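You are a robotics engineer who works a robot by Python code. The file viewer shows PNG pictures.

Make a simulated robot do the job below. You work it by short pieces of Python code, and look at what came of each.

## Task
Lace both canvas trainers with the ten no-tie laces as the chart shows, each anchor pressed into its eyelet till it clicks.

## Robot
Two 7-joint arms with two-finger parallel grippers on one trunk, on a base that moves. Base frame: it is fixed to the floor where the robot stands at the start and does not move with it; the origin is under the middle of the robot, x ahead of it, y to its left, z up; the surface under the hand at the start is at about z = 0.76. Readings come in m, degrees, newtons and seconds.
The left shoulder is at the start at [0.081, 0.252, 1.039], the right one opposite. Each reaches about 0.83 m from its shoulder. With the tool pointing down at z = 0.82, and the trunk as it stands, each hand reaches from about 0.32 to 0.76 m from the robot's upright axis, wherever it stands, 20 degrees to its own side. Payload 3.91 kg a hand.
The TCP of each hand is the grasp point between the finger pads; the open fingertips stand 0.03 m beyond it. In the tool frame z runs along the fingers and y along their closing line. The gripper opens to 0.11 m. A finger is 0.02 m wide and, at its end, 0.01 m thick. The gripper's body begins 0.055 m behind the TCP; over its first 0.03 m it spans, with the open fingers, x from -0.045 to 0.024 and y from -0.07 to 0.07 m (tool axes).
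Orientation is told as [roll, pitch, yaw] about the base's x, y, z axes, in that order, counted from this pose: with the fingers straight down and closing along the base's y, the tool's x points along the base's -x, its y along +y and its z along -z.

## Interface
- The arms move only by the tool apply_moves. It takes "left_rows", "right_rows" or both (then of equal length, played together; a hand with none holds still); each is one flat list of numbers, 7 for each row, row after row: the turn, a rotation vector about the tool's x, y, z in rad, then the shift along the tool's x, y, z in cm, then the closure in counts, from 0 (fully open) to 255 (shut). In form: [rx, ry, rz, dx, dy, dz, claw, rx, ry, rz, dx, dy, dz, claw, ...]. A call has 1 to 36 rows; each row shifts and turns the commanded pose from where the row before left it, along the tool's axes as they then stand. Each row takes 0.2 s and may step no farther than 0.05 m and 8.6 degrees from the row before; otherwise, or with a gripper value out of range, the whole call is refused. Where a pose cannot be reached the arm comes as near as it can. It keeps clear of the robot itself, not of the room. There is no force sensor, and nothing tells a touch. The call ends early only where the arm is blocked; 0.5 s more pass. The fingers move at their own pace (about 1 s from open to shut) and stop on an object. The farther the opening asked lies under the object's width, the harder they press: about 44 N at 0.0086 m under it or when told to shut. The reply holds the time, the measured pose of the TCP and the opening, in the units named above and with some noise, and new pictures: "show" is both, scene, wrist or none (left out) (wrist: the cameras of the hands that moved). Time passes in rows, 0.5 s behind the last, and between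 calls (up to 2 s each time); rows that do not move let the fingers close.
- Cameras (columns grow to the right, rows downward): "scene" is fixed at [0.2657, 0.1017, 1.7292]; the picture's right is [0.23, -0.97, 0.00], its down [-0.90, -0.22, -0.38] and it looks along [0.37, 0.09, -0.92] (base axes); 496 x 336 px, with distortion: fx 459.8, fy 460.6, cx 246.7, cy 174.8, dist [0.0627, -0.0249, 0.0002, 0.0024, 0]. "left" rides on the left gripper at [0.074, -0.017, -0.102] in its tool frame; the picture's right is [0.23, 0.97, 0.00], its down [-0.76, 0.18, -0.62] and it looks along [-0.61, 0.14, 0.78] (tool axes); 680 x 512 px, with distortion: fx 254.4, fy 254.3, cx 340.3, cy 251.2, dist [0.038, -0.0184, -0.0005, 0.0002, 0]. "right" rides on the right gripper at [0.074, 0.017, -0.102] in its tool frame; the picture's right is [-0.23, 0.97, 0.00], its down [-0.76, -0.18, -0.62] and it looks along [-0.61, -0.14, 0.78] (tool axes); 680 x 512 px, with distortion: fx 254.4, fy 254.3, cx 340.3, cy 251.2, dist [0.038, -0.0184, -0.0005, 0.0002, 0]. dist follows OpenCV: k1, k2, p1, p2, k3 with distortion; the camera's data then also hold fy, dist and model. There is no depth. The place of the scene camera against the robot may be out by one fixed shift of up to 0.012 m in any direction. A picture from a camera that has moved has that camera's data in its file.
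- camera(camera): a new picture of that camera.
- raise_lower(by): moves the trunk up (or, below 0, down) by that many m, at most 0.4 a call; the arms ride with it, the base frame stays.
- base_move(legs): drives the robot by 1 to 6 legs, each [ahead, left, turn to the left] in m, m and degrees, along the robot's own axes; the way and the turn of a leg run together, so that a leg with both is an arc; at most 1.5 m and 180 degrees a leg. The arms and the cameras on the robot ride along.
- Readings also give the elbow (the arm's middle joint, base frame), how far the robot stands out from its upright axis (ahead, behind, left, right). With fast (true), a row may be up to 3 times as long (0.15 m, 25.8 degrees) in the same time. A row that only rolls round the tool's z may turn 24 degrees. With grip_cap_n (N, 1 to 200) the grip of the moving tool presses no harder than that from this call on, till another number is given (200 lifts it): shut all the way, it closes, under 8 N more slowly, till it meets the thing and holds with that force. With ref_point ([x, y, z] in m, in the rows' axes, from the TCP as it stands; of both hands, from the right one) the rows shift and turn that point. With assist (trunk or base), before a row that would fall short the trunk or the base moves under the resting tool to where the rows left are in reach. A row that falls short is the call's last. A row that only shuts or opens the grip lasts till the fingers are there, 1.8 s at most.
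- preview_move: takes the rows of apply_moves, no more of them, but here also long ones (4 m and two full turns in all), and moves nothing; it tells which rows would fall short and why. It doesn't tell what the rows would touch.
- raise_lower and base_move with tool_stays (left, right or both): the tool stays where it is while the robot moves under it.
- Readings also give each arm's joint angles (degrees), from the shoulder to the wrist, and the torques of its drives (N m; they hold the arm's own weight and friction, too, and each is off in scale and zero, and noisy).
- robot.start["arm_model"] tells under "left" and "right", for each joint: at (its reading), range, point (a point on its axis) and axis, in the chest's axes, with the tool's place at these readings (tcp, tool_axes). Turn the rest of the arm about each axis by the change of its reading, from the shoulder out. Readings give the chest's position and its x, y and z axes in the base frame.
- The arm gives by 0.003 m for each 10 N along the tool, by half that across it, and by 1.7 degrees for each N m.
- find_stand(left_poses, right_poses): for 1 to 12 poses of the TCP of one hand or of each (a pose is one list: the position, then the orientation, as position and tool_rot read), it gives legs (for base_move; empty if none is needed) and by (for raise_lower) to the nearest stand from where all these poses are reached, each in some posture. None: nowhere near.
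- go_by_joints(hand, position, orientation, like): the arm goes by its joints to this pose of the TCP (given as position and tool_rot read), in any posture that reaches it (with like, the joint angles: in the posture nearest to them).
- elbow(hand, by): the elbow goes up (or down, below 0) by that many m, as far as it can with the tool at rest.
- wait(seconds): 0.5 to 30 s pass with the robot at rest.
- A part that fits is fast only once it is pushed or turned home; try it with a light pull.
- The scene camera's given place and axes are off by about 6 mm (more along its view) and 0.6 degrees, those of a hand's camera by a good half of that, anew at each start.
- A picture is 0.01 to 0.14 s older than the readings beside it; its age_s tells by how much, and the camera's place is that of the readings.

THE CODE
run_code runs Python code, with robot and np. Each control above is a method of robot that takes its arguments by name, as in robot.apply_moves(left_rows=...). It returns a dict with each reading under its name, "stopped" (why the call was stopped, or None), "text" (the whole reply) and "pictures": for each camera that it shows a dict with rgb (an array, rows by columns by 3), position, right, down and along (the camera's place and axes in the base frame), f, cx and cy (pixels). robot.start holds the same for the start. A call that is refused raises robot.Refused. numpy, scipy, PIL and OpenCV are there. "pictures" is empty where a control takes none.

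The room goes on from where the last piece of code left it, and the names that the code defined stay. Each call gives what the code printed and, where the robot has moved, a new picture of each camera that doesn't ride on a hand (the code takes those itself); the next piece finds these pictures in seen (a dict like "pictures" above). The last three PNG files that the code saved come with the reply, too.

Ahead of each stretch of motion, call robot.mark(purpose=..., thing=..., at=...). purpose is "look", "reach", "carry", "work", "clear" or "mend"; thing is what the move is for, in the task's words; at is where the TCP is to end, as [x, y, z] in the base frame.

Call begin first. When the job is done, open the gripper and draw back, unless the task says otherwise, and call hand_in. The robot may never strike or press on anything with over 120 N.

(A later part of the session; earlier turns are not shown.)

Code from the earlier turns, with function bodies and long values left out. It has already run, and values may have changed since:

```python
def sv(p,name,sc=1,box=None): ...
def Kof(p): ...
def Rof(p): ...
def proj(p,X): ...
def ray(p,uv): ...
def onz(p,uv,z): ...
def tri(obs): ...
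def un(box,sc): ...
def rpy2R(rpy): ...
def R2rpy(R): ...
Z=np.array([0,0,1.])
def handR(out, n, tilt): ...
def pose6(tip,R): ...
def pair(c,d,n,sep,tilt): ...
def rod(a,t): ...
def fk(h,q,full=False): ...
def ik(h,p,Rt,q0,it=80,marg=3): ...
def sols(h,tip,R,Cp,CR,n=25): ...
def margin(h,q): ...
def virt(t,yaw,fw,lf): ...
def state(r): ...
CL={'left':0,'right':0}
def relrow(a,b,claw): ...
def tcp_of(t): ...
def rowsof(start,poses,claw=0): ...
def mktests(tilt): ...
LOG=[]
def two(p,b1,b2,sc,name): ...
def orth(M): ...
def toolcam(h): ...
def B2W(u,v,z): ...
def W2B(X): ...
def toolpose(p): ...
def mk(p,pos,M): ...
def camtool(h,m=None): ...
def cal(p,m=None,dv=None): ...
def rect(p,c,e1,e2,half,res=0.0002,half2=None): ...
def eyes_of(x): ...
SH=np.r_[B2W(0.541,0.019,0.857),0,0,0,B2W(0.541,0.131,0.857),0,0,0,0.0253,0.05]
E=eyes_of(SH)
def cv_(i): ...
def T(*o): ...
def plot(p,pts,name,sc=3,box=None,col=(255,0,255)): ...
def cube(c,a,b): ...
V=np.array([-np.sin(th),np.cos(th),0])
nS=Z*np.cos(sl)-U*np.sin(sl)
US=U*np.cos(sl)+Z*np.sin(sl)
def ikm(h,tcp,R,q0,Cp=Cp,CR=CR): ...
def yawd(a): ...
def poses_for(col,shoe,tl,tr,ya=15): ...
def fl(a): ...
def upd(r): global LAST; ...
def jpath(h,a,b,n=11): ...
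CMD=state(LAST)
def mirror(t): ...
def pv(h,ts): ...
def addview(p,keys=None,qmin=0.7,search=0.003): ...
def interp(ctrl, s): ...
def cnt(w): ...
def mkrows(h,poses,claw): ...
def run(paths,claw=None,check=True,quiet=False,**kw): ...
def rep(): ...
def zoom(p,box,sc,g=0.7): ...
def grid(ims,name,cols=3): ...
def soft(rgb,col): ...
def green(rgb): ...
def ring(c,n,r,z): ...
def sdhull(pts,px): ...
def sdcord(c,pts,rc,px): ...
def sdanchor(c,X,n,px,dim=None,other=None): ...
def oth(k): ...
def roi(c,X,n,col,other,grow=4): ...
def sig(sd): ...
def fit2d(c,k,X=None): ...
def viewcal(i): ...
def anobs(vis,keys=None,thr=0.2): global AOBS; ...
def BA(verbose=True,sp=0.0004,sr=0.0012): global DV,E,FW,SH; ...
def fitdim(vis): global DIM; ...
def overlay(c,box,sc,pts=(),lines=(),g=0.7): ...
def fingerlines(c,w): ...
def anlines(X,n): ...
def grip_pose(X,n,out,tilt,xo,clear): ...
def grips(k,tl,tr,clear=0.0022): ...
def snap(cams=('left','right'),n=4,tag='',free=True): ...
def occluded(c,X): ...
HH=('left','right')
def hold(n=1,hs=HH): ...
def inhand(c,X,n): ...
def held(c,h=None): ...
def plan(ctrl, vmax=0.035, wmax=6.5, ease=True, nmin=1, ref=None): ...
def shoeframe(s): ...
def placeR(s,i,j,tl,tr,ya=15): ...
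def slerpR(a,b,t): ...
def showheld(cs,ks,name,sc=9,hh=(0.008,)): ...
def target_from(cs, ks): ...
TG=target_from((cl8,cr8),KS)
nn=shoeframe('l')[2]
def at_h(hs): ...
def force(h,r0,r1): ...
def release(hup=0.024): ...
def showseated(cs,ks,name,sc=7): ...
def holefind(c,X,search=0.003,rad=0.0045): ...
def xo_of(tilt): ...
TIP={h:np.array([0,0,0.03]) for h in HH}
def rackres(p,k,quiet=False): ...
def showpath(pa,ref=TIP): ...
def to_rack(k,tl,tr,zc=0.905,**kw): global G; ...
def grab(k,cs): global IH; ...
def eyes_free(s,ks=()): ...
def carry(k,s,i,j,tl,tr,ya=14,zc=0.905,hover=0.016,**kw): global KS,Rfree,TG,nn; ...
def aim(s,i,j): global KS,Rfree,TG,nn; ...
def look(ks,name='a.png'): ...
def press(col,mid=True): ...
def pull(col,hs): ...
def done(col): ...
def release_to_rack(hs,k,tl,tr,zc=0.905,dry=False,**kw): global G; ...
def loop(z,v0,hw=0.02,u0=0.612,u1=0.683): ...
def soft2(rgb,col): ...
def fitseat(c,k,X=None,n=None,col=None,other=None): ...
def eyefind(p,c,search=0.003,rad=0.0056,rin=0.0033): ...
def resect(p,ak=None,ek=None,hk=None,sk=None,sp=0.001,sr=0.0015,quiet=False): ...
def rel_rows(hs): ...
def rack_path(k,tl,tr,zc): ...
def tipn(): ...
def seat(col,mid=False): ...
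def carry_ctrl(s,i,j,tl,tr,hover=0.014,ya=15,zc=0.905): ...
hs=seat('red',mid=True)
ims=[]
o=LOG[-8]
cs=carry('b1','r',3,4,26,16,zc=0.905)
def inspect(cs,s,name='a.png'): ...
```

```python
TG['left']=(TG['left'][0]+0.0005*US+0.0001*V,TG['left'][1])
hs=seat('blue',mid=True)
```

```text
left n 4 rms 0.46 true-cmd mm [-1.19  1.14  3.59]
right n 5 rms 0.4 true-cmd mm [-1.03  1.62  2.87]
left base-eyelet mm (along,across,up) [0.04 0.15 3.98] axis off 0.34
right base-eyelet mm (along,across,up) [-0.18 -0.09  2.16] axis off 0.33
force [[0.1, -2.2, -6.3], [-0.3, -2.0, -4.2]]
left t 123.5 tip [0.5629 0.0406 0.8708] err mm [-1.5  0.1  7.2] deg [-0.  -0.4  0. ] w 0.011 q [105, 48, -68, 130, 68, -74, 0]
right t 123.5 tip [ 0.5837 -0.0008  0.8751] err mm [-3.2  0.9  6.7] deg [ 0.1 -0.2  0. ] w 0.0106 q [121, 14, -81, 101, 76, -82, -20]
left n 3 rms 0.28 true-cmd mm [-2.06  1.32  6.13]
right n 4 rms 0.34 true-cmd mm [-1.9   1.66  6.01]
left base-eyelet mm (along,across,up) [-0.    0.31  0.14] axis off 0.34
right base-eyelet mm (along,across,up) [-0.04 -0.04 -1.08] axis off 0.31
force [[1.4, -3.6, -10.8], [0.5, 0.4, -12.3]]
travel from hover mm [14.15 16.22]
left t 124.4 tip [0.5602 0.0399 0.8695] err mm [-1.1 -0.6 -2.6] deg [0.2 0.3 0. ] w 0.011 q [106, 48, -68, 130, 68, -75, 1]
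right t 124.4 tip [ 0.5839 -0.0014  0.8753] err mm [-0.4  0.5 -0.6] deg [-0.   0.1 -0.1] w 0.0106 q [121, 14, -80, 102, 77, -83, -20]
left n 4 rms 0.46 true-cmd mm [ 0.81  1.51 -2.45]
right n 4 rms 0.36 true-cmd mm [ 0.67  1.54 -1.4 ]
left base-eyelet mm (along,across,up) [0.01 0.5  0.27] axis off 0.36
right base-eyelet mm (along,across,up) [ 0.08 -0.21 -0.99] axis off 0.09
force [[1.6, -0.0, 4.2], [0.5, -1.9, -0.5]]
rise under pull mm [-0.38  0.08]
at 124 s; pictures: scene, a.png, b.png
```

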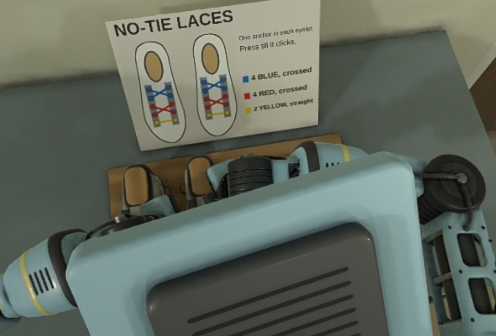

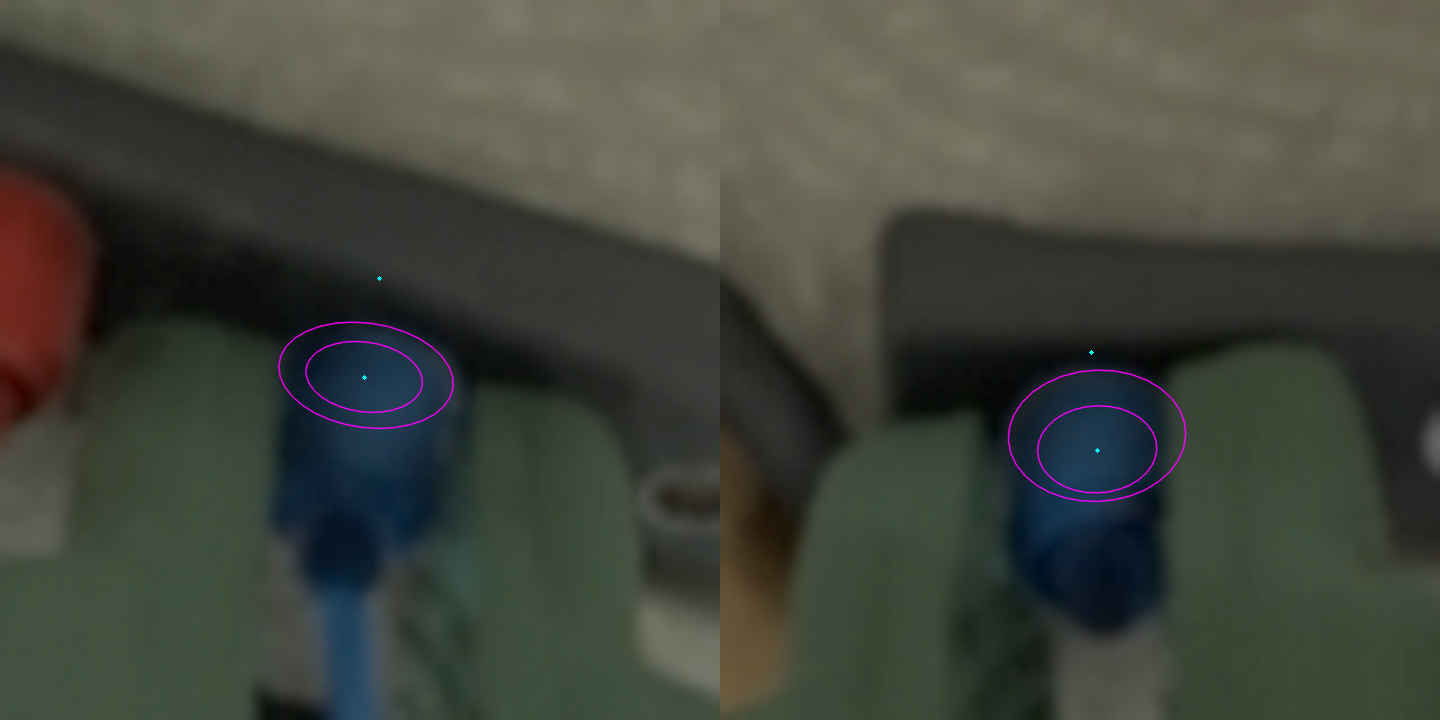

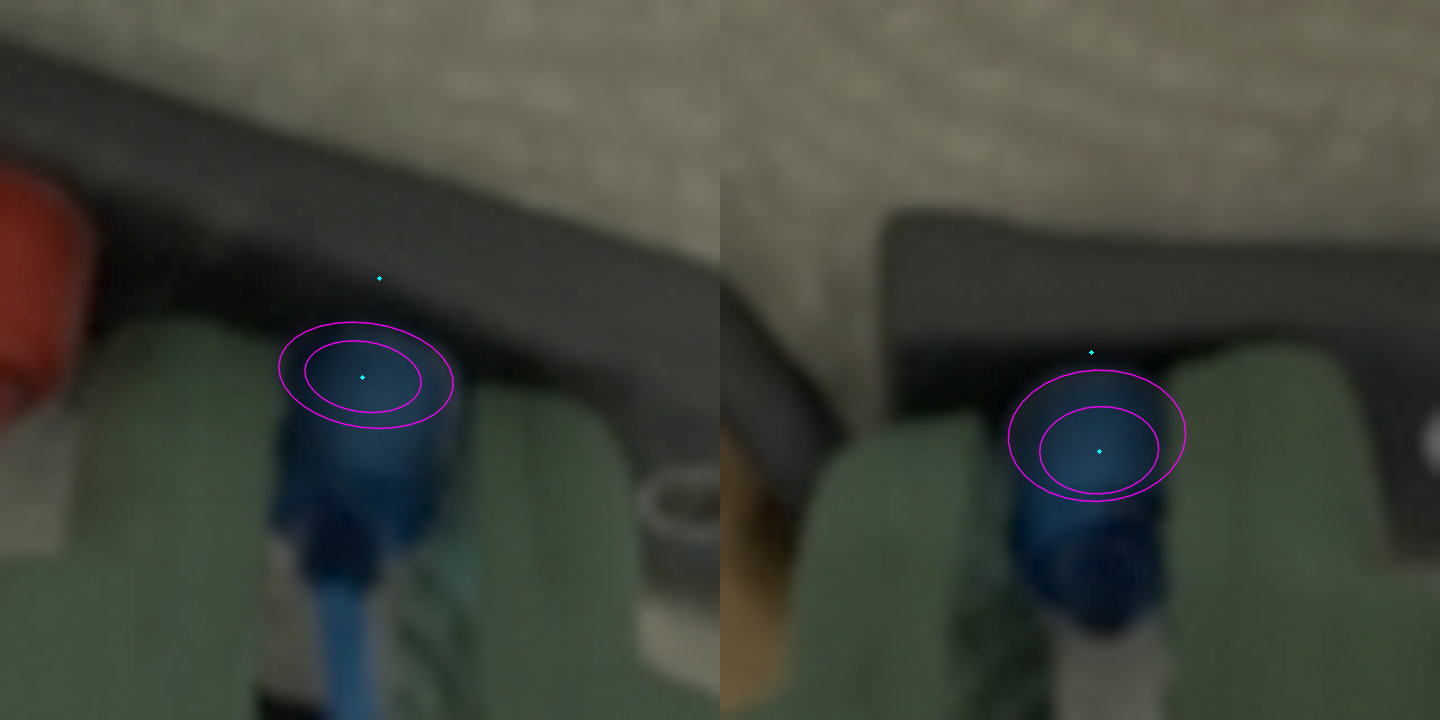

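```python
done('blue')
release_to_rack(hs,'b3',16,30,0.91,dry=True)
```

```text
[0.556 0.033 0.898] [ 0.577 -0.01   0.901]
[0.563 0.003 0.907] [ 0.581 -0.04   0.91 ]
[ 0.572 -0.027  0.909] [ 0.587 -0.071  0.912]
[ 0.581 -0.057  0.909] [ 0.594 -0.102  0.912]
[ 0.59  -0.087  0.906] [ 0.6   -0.133  0.909]
[ 0.598 -0.117  0.9  ] [ 0.606 -0.163  0.903]
[ 0.605 -0.146  0.888] [ 0.61  -0.192  0.89 ]
[ 0.609 -0.171  0.869] [ 0.612 -0.218  0.871]
[ 0.611 -0.191  0.845] [ 0.613 -0.239  0.847]
[ 0.612 -0.207  0.817] [ 0.613 -0.255  0.819]
[ 0.613 -0.214  0.796] [ 0.613 -0.261  0.799]
[ 0.613 -0.215  0.786] [ 0.613 -0.262  0.788]
every row is in reach
at 124 s; pictures: scene
```

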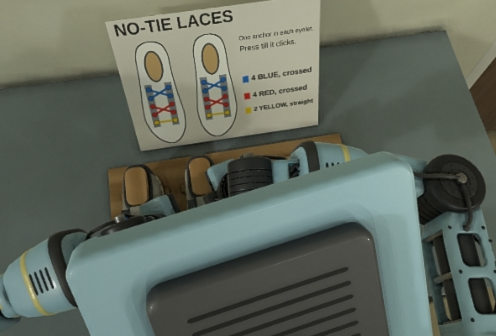

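```python
cs=release_to_rack(hs,'b3',16,30,0.912)
```

```text
left t 128.7 tip [ 0.6141 -0.2141  0.7855] err mm [ 1.1  0.5 -0.1] deg [-0.1  0.2 -0.2] w 0.0218 q [112, -6, -80, 65, 80, -80, -20]
right t 128.7 tip [ 0.6136 -0.2624  0.787 ] err mm [ 0.3  0.  -0.8] deg [-0.1 -0.   0.1] w 0.0218 q [101, 53, -70, 99, 100, -74, -50]
left n 10 rms 0.42 true-cmd mm [ 0.22  1.31 -0.23]
right n 11 rms 0.29 true-cmd mm [ 0.05  1.05 -1.01]
left anchor in tool mm [ 3.6   0.79 32.46] planned [ 4.16 -0.   32.23]
right anchor in tool mm [ 7.33 -0.95 31.39] planned [ 7.38 -0.   32.17]
at 129 s; pictures: scene, l.png, a.png
```

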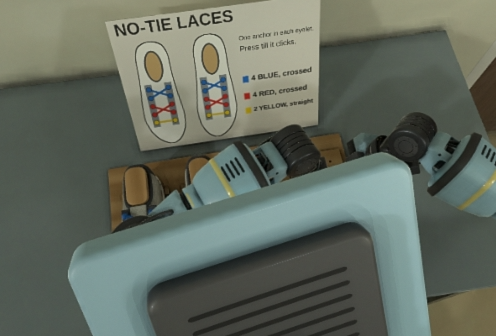

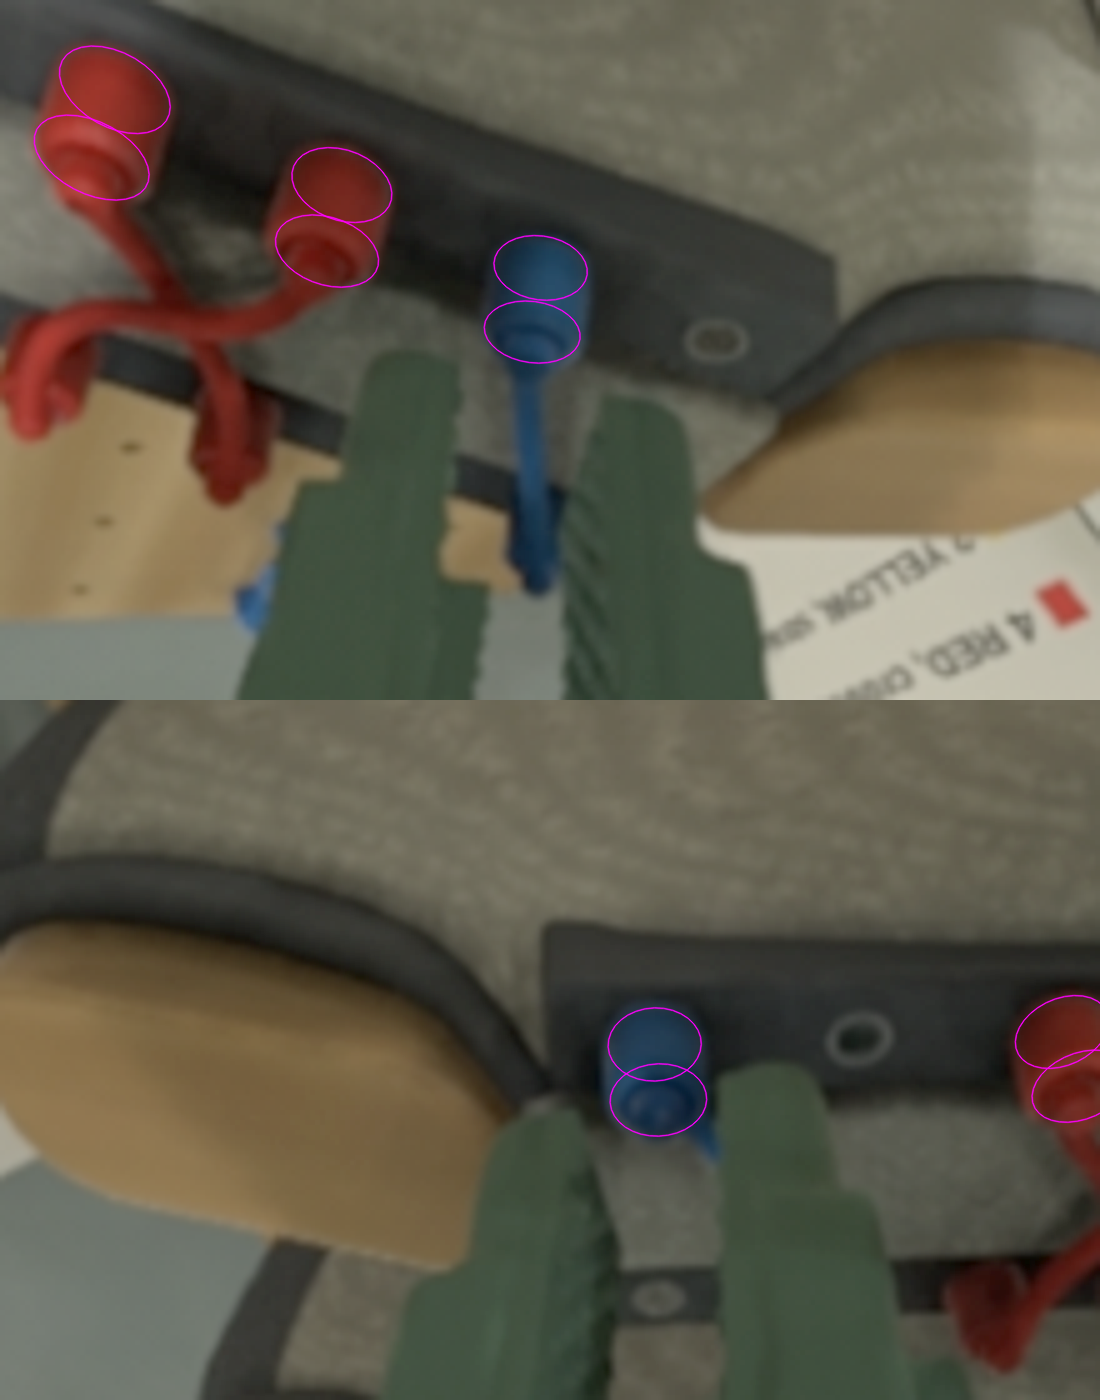

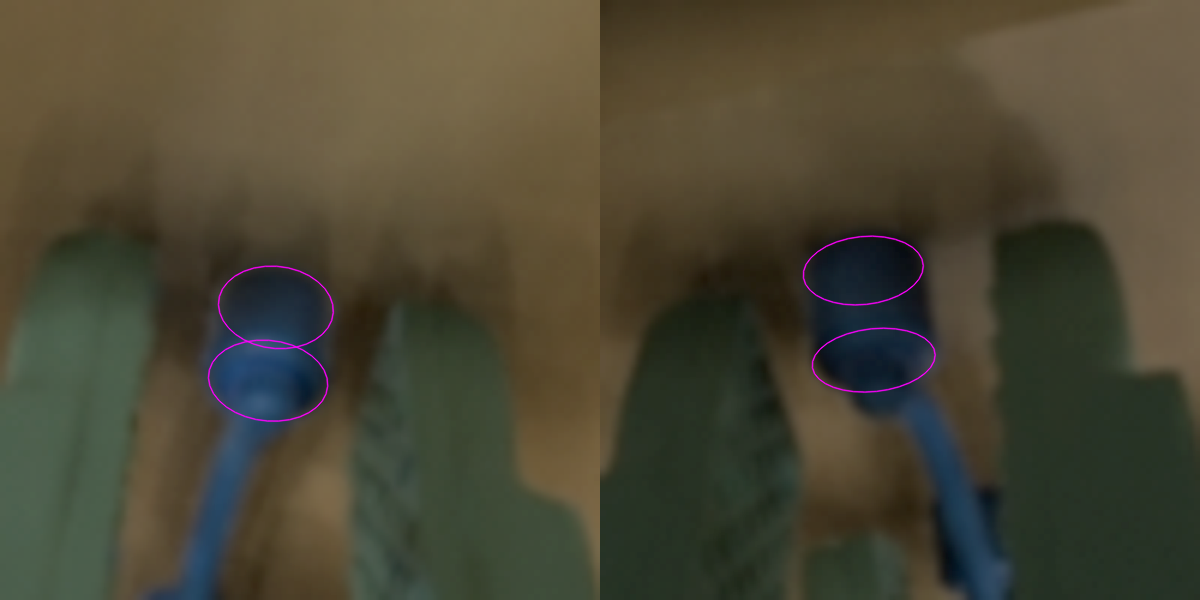

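```python
SH[0:3]-=0.0012*V;E=eyes_of(SH)
cg=grab('b3',cs)
cs=carry('b3','r',4,3,16,30,ya=12,zc=0.92)
inspect(cs,'r')
```

```text
left t 129.5 tip [ 0.6143 -0.2142  0.7859] err mm [0.5 0.8 0.4] deg [-0.1  0.2 -0.2] w 0.0104 q [112, -7, -80, 65, 80, -80, -20]
right t 129.5 tip [ 0.6143 -0.2618  0.7884] err mm [0.  0.8 0.1] deg [-0.1 -0.  -0. ] w 0.0109 q [101, 53, -70, 98, 100, -74, -50]
left n 11 rms 0.41 true-cmd mm [ 0.12  1.12 -0.2 ]
right n 12 rms 0.32 true-cmd mm [-0.11  1.22 -0.55]
left in hand [ 4.18 -0.01 32.27]
right in hand [ 7.74 -0.16 32.27]
left t 132.9 tip [0.5794 0.041  0.8912] err mm [-0.4 -0.8  0.7] deg [-0.2  0.1 -0. ] w 0.0104 q [115, 40, -70, 118, 81, -88, -27]
right t 132.9 tip [0.5573 0.0014 0.8857] err mm [0.4 0.7 0. ] deg [ 0.1 -0.1  0.1] w 0.0109 q [116, 22, -78, 119, 62, -72, 14]
left n 5 rms 0.48 true-cmd mm [ 0.13 -0.81  0.18]
right n 4 rms 0.6 true-cmd mm [ 0.59 -0.21 -0.5 ]
[('rL0s', [-0.5, 0.5]), ('rL1s', [0.4, 0.0]), ('rL2s', [1.2, 0.1]), ('rL3s', [-0.3, 0.0]), ('rL4', [-0.0, -0.1])]
[('rR2s', [1.1, -0.1]), ('rR1s', [-0.1, 0.7]), ('rR4s', [0.1, 1.1]), ('rR3', [-0.1, -0.1])]
left base-eyelet mm (along,across,up) [ 0.17 -0.81 16.12] axis off 0.08
right base-eyelet mm (along,across,up) [ 0.41 -0.21 15.34] axis off 0.19
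at 133 s; pictures: scene, b.png, l.png, a.png
```

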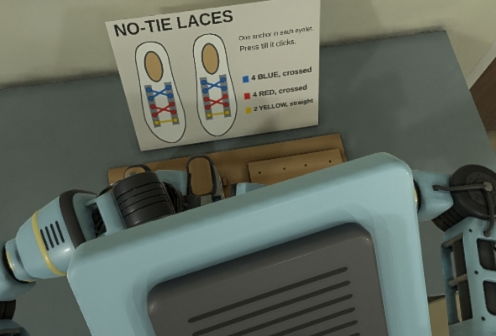

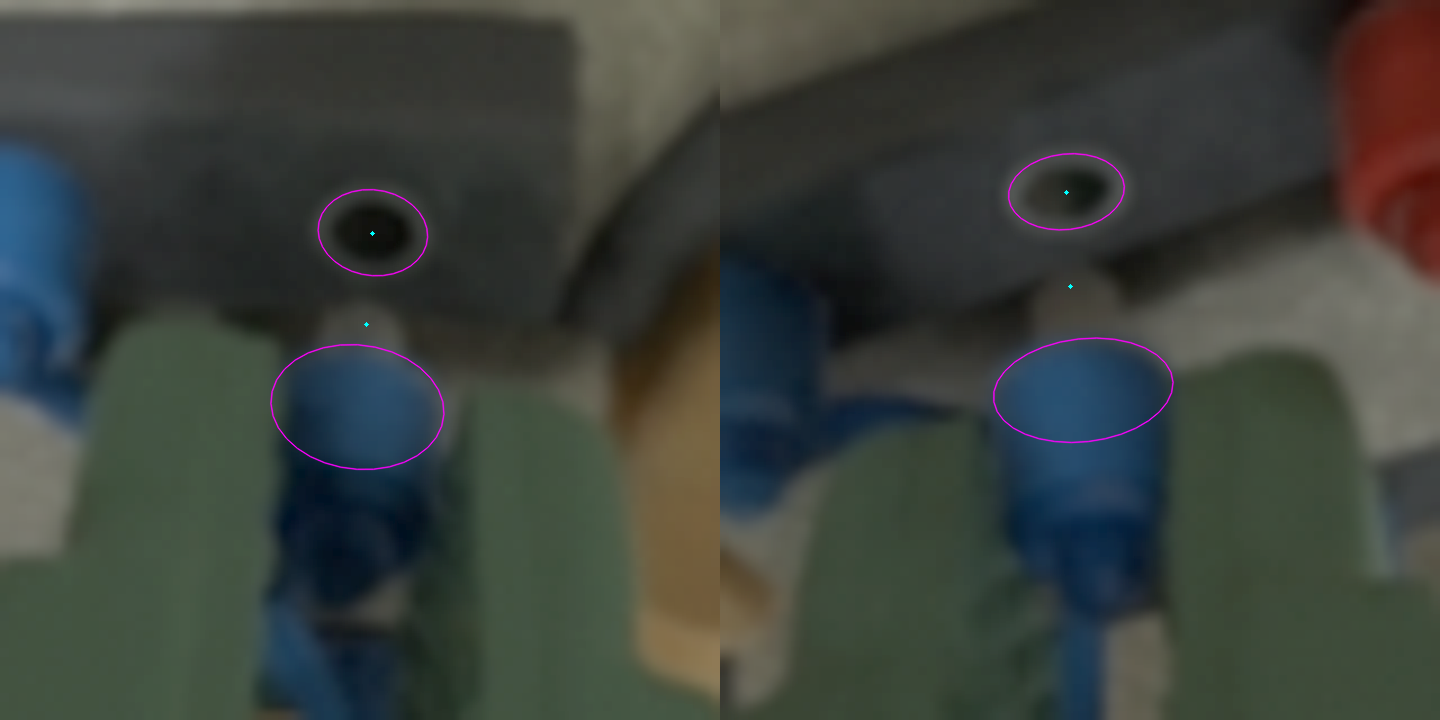

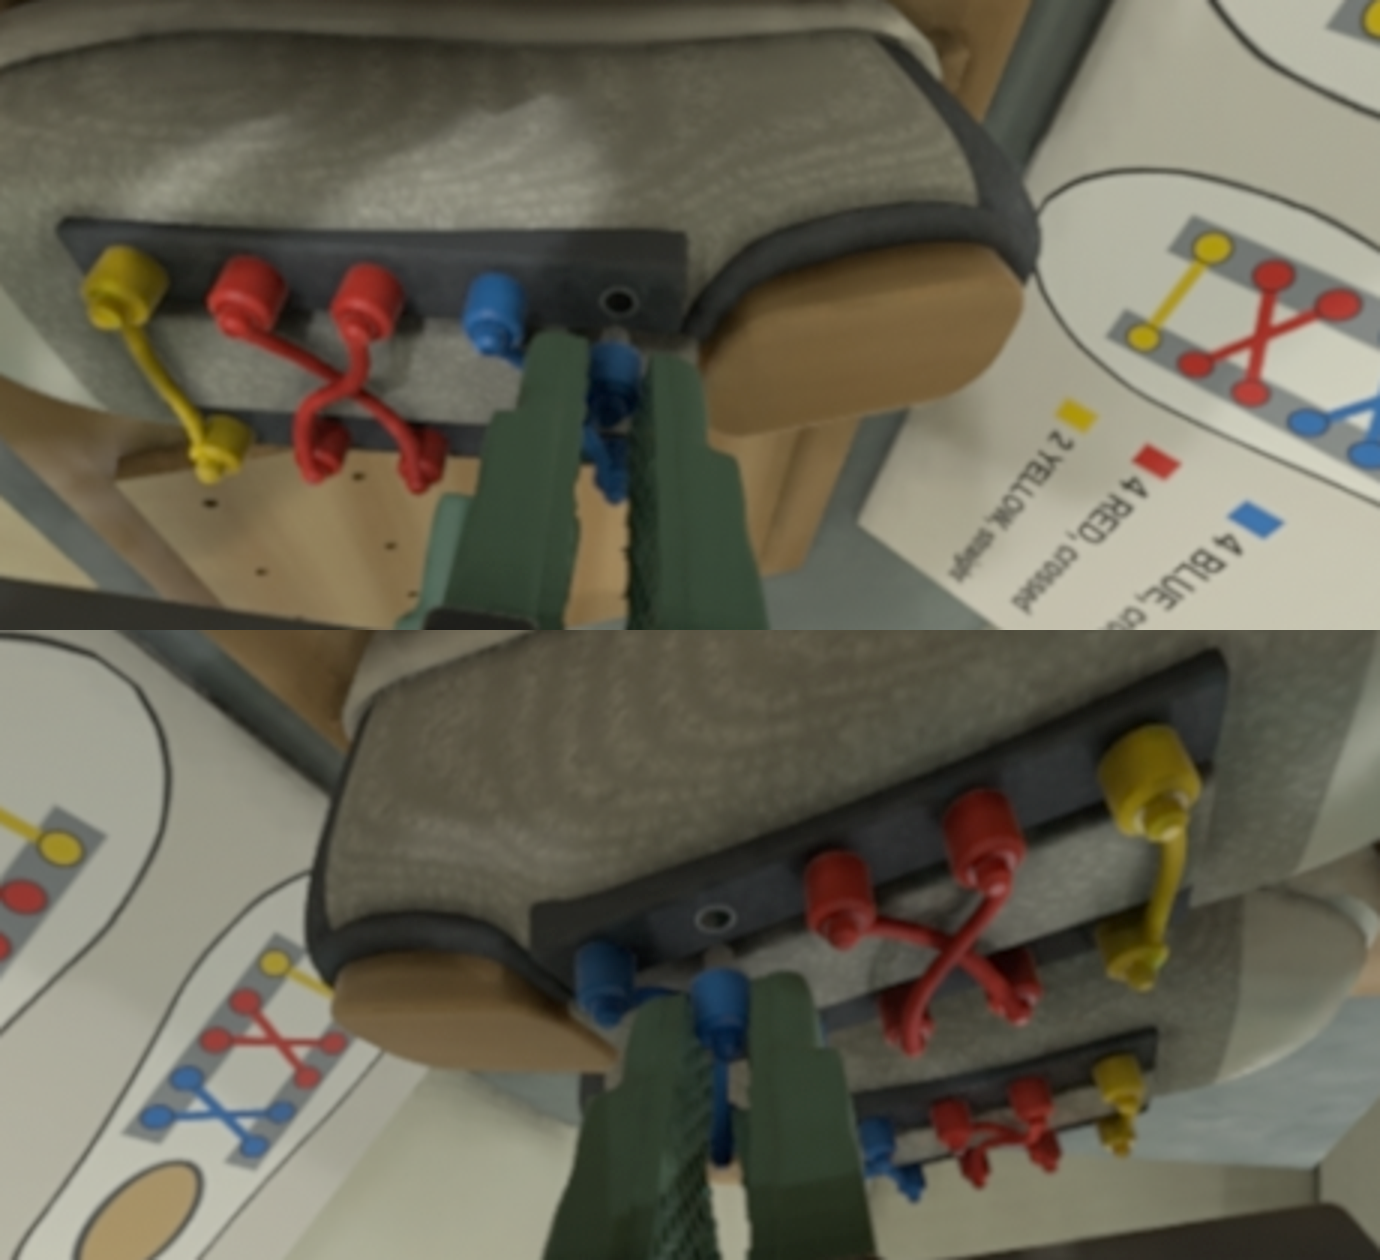

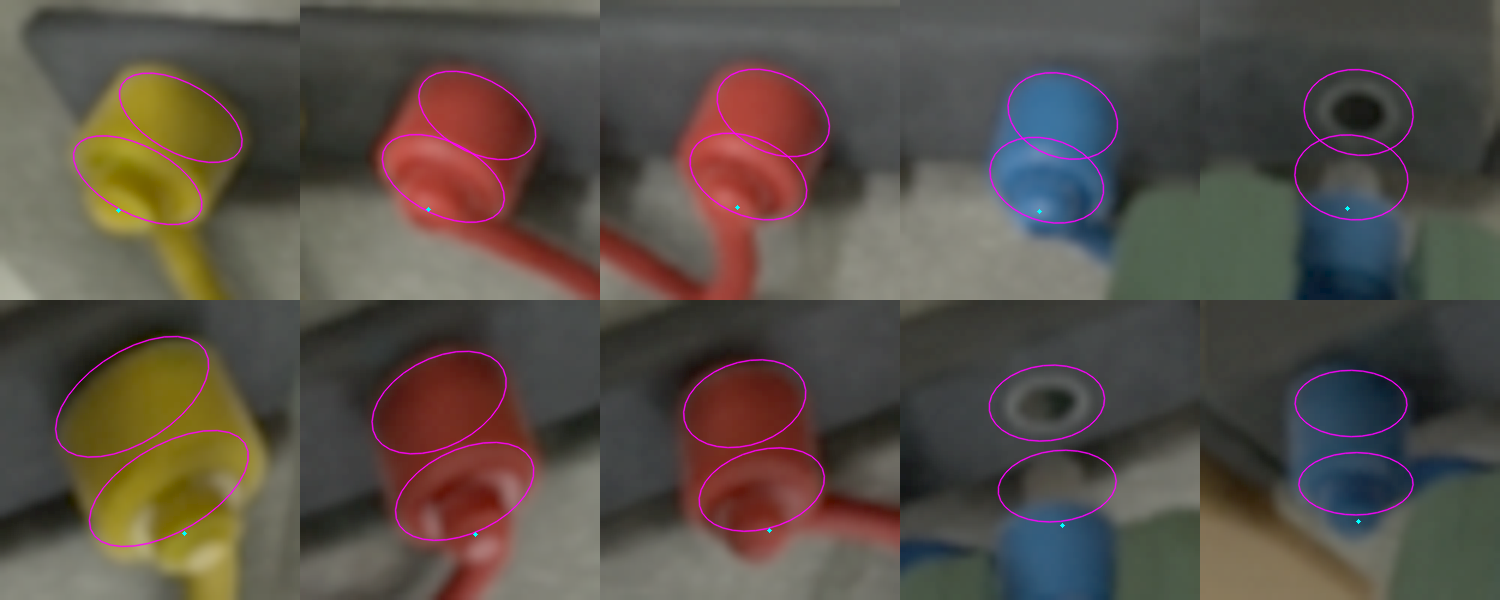

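```python
TG['left']=(TG['left'][0]+0.0003*US,TG['left'][1])
hs=seat('blue',mid=True)
```

```text
left n 4 rms 0.48 true-cmd mm [-0.77 -0.68  3.07]
right n 3 rms 0.52 true-cmd mm [-0.73  0.18  3.31]
left base-eyelet mm (along,across,up) [0.33 0.13 2.03] axis off 0.16
right base-eyelet mm (along,across,up) [-0.05  0.46  2.99] axis off 0.67
force [[2.1, -2.0, -7.1], [-1.4, -0.5, -4.2]]
left t 135.3 tip [0.5843 0.0426 0.8753] err mm [-3.  -0.1  7.1] deg [-0.3 -0.1  0. ] w 0.0107 q [113, 40, -71, 117, 79, -86, -29]
right t 135.3 tip [0.5623 0.0015 0.8693] err mm [-1.5  0.4  5.3] deg [ 0.5 -0.4  0.2] w 0.0103 q [114, 23, -80, 118, 60, -71, 13]
left n 4 rms 0.49 true-cmd mm [-2.03 -0.76  6.73]
right n 2 rms 0.56 true-cmd mm [-1.3   0.71  5.  ]
left base-eyelet mm (along,across,up) [ 0.28  0.06 -0.6 ] axis off 0.18
right base-eyelet mm (along,across,up) [-0.04  1.   -1.74] axis off 0.85
force [[3.0, -3.4, -12.2], [-0.3, 3.6, -10.2]]
travel from hover mm [16.69 17.14]
left t 136.0 tip [0.5842 0.0426 0.8753] err mm [-0.2 -0.1 -0.8] deg [-0.1  0.5 -0.1] w 0.0107 q [114, 40, -70, 118, 79, -86, -28]
right t 136.0 tip [0.5625 0.0016 0.8694] err mm [ 1.1  0.6 -1.4] deg [ 0.2 -0.1 -0. ] w 0.0103 q [114, 22, -80, 118, 60, -71, 13]
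left n 4 rms 0.45 true-cmd mm [ 0.7  -0.66 -1.12]
right n 2 rms 0.4 true-cmd mm [ 1.14  1.18 -2.13]
left base-eyelet mm (along,across,up) [ 0.41  0.14 -0.51] axis off 0.41
right base-eyelet mm (along,across,up) [ 0.03  1.41 -1.99] axis off 0.34
force [[3.4, 0.5, 1.0], [-1.3, -1.7, 4.6]]
rise under pull mm [ 0.04 -0.01]
at 136 s; pictures: scene, a.png, b.png
```

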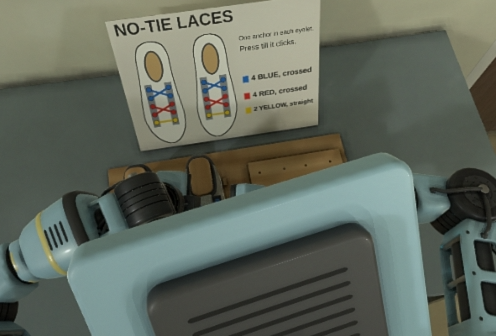

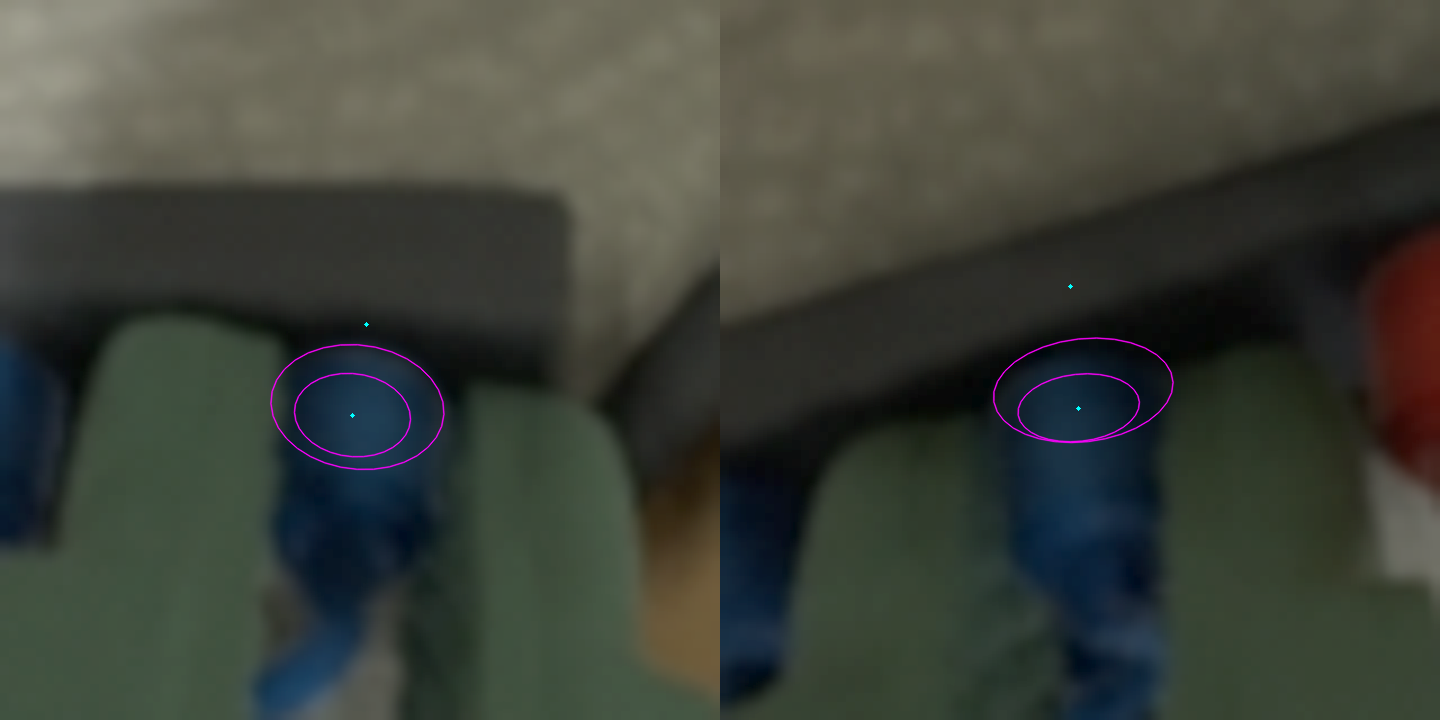

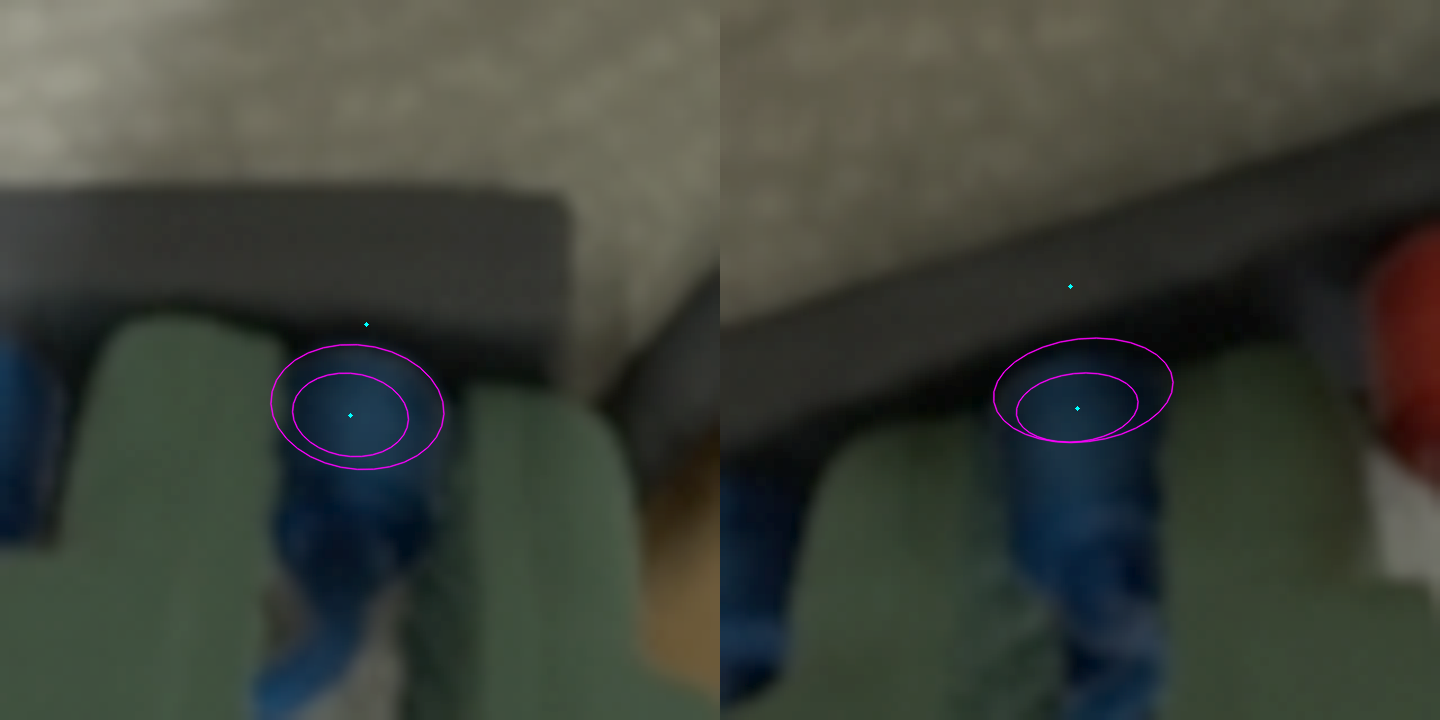

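```python
done('blue')
hs=[hs[0],hs[1]+0.0005]
pre,cl=rel_rows(hs)
for h in HH: pre[h].append((pre[h][-1][0]+nn*0.009,pre[h][-1][1]));cl[h].append(cl[h][-1])
robot.mark(purpose='clear',thing='blue lace in the right trainer',at=fl(pre['right'][-1][0]))
run(pre,cl)
p=snap(tag='released last',n=8);cs=[resect(p[h],None,[]) for h in HH]
for c in cs: print([(o[0],np.round(proj(c,o[1])[0]-o[2],1).tolist()) for o in c['ob']])
inspect(cs,'r')
grid([zoom(p['left'],(130,90,590,300),3,0.8),zoom(p['right'],(90,80,550,290),3,0.8)],'l.png',1)
```

```text
left t 137.8 tip [0.5777 0.0429 0.8987] err mm [-0.   0.2  1.1] deg [-0.1 -0.1 -0.1] w 0.0143 q [116, 40, -69, 119, 81, -89, -27]
right t 137.8 tip [0.5539 0.001  0.8939] err mm [-0.4  0.1  1.2] deg [ 0.2 -0.1 -0. ] w 0.0144 q [116, 22, -77, 119, 63, -74, 14]
left n 5 rms 0.44 true-cmd mm [ 0.41 -0.9   0.93]
right n 3 rms 0.35 true-cmd mm [-0.26 -0.35 -0.16]
[('rL0s', [-0.5, 0.2]), ('rL1s', [0.3, -0.2]), ('rL2s', [1.0, 0.0]), ('rL3s', [-0.4, -0.3]), ('rL4s', [-0.2, 0.6])]
[('rR2s', [0.3, -0.6]), ('rR4s', [-0.2, 0.3]), ('rR3s', [-0.3, 0.2])]
at 138 s; pictures: scene, a.png, l.png
```

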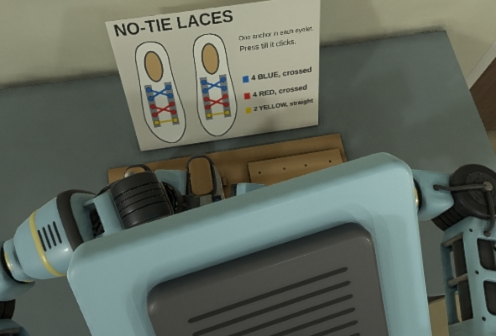

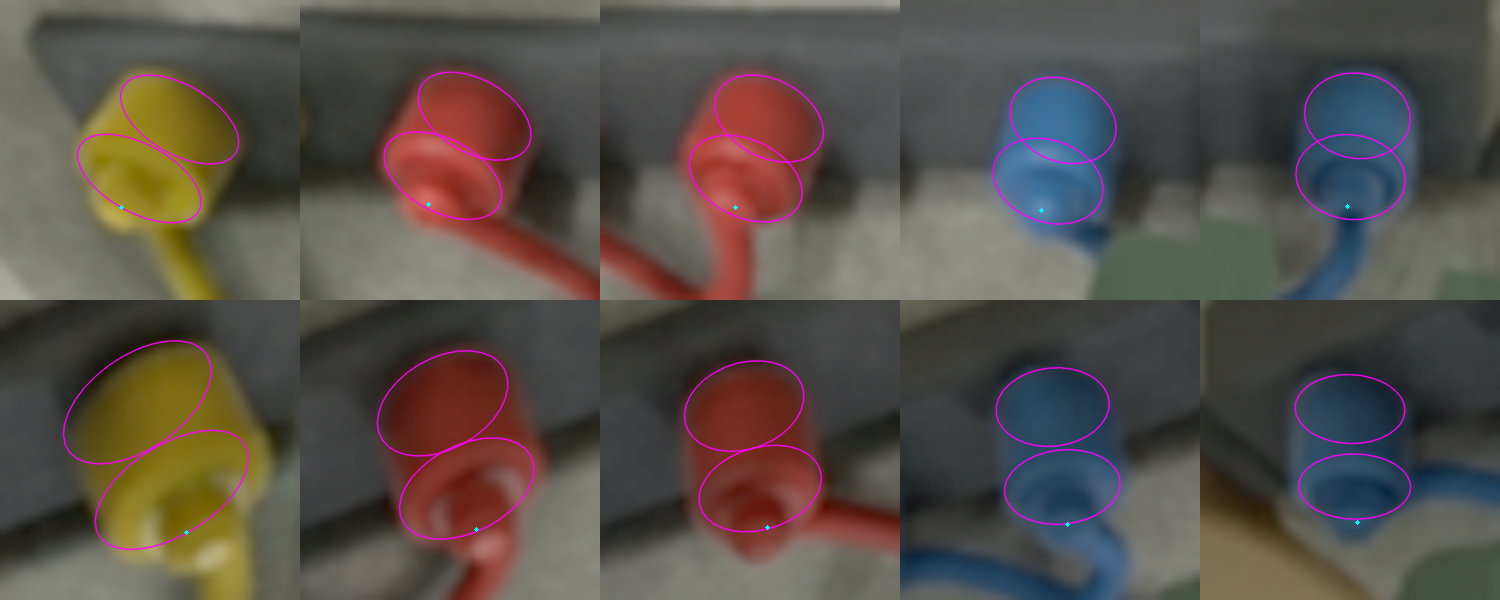

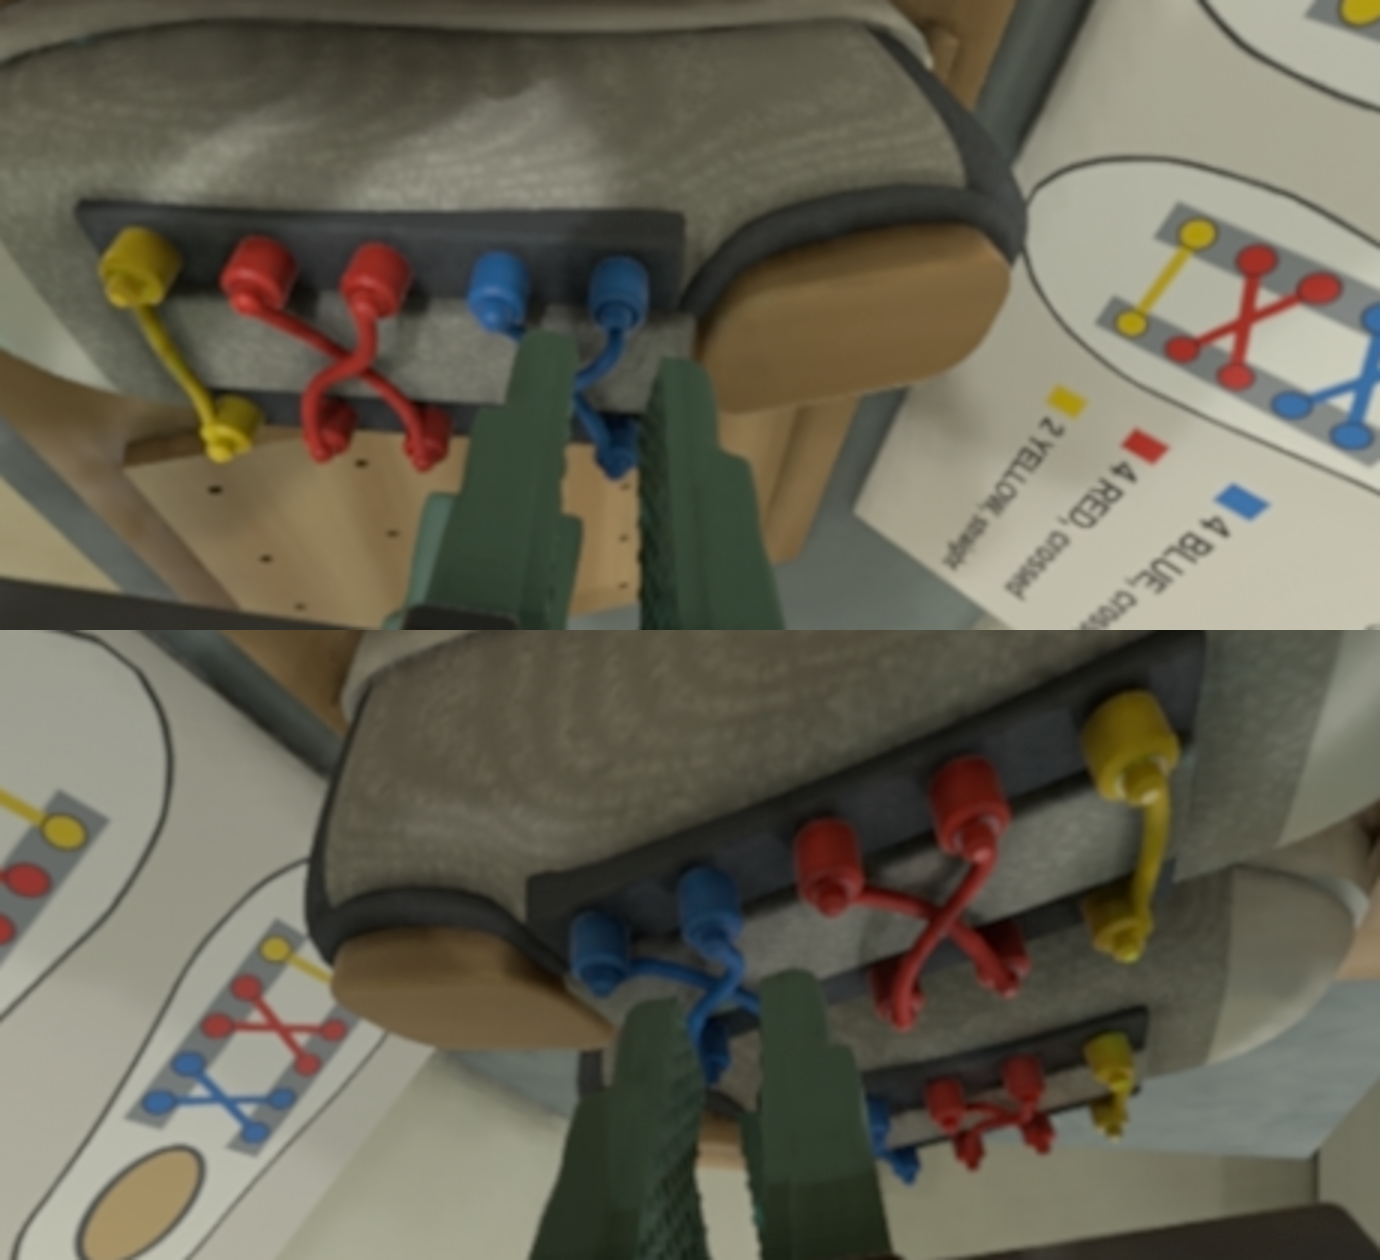

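```python
a={h:CMD[h][0]+CMD[h][1]@TIP[h] for h in HH}
Rl=handR(V,Z,12);Rr_=handR(-V,Z,16)
ctrl={'left':[(a['left']+nS*0.04+V*0.015,slerpR(CMD['left'][1],Rl,0.2)),(B2W(0.545,0.15,0.965),Rl)],
      'right':[(a['right']+nS*0.04-V*0.01,slerpR(CMD['right'][1],Rr_,0.2)),(B2W(0.545,-0.045,0.965),Rr_)]}
pa=plan(ctrl,ref=TIP,vmax=0.025);n=len(pa['left']);print(n)
robot.mark(purpose='clear',thing='laced trainers',at=fl(pa['right'][-1][0]))
run(pa,{h:np.where(np.arange(n)<2,CL[h],0.) for h in HH})
PF_=snap(tag='final',n=8)
sv(PF_['left'],'l.png',2.2,(0,0,680,340));sv(PF_['right'],'r.png',2.2,(0,0,680,340))
```

```text
7
left t 139.6 tip [0.5449 0.1495 0.9645] err mm [-0.1 -0.3 -0.5] deg [-0.3  0.1 -0.1] w 0.1095 q [122, 50, -63, 112, 105, -103, -24]
right t 139.6 tip [ 0.5449 -0.0444  0.9651] err mm [-0.1  0.6  0.1] deg [ 0.1 -0.   0. ] w 0.1102 q [127, 18, -71, 100, 99, -94, -7]
at 140 s; pictures: scene, l.png, r.png
```

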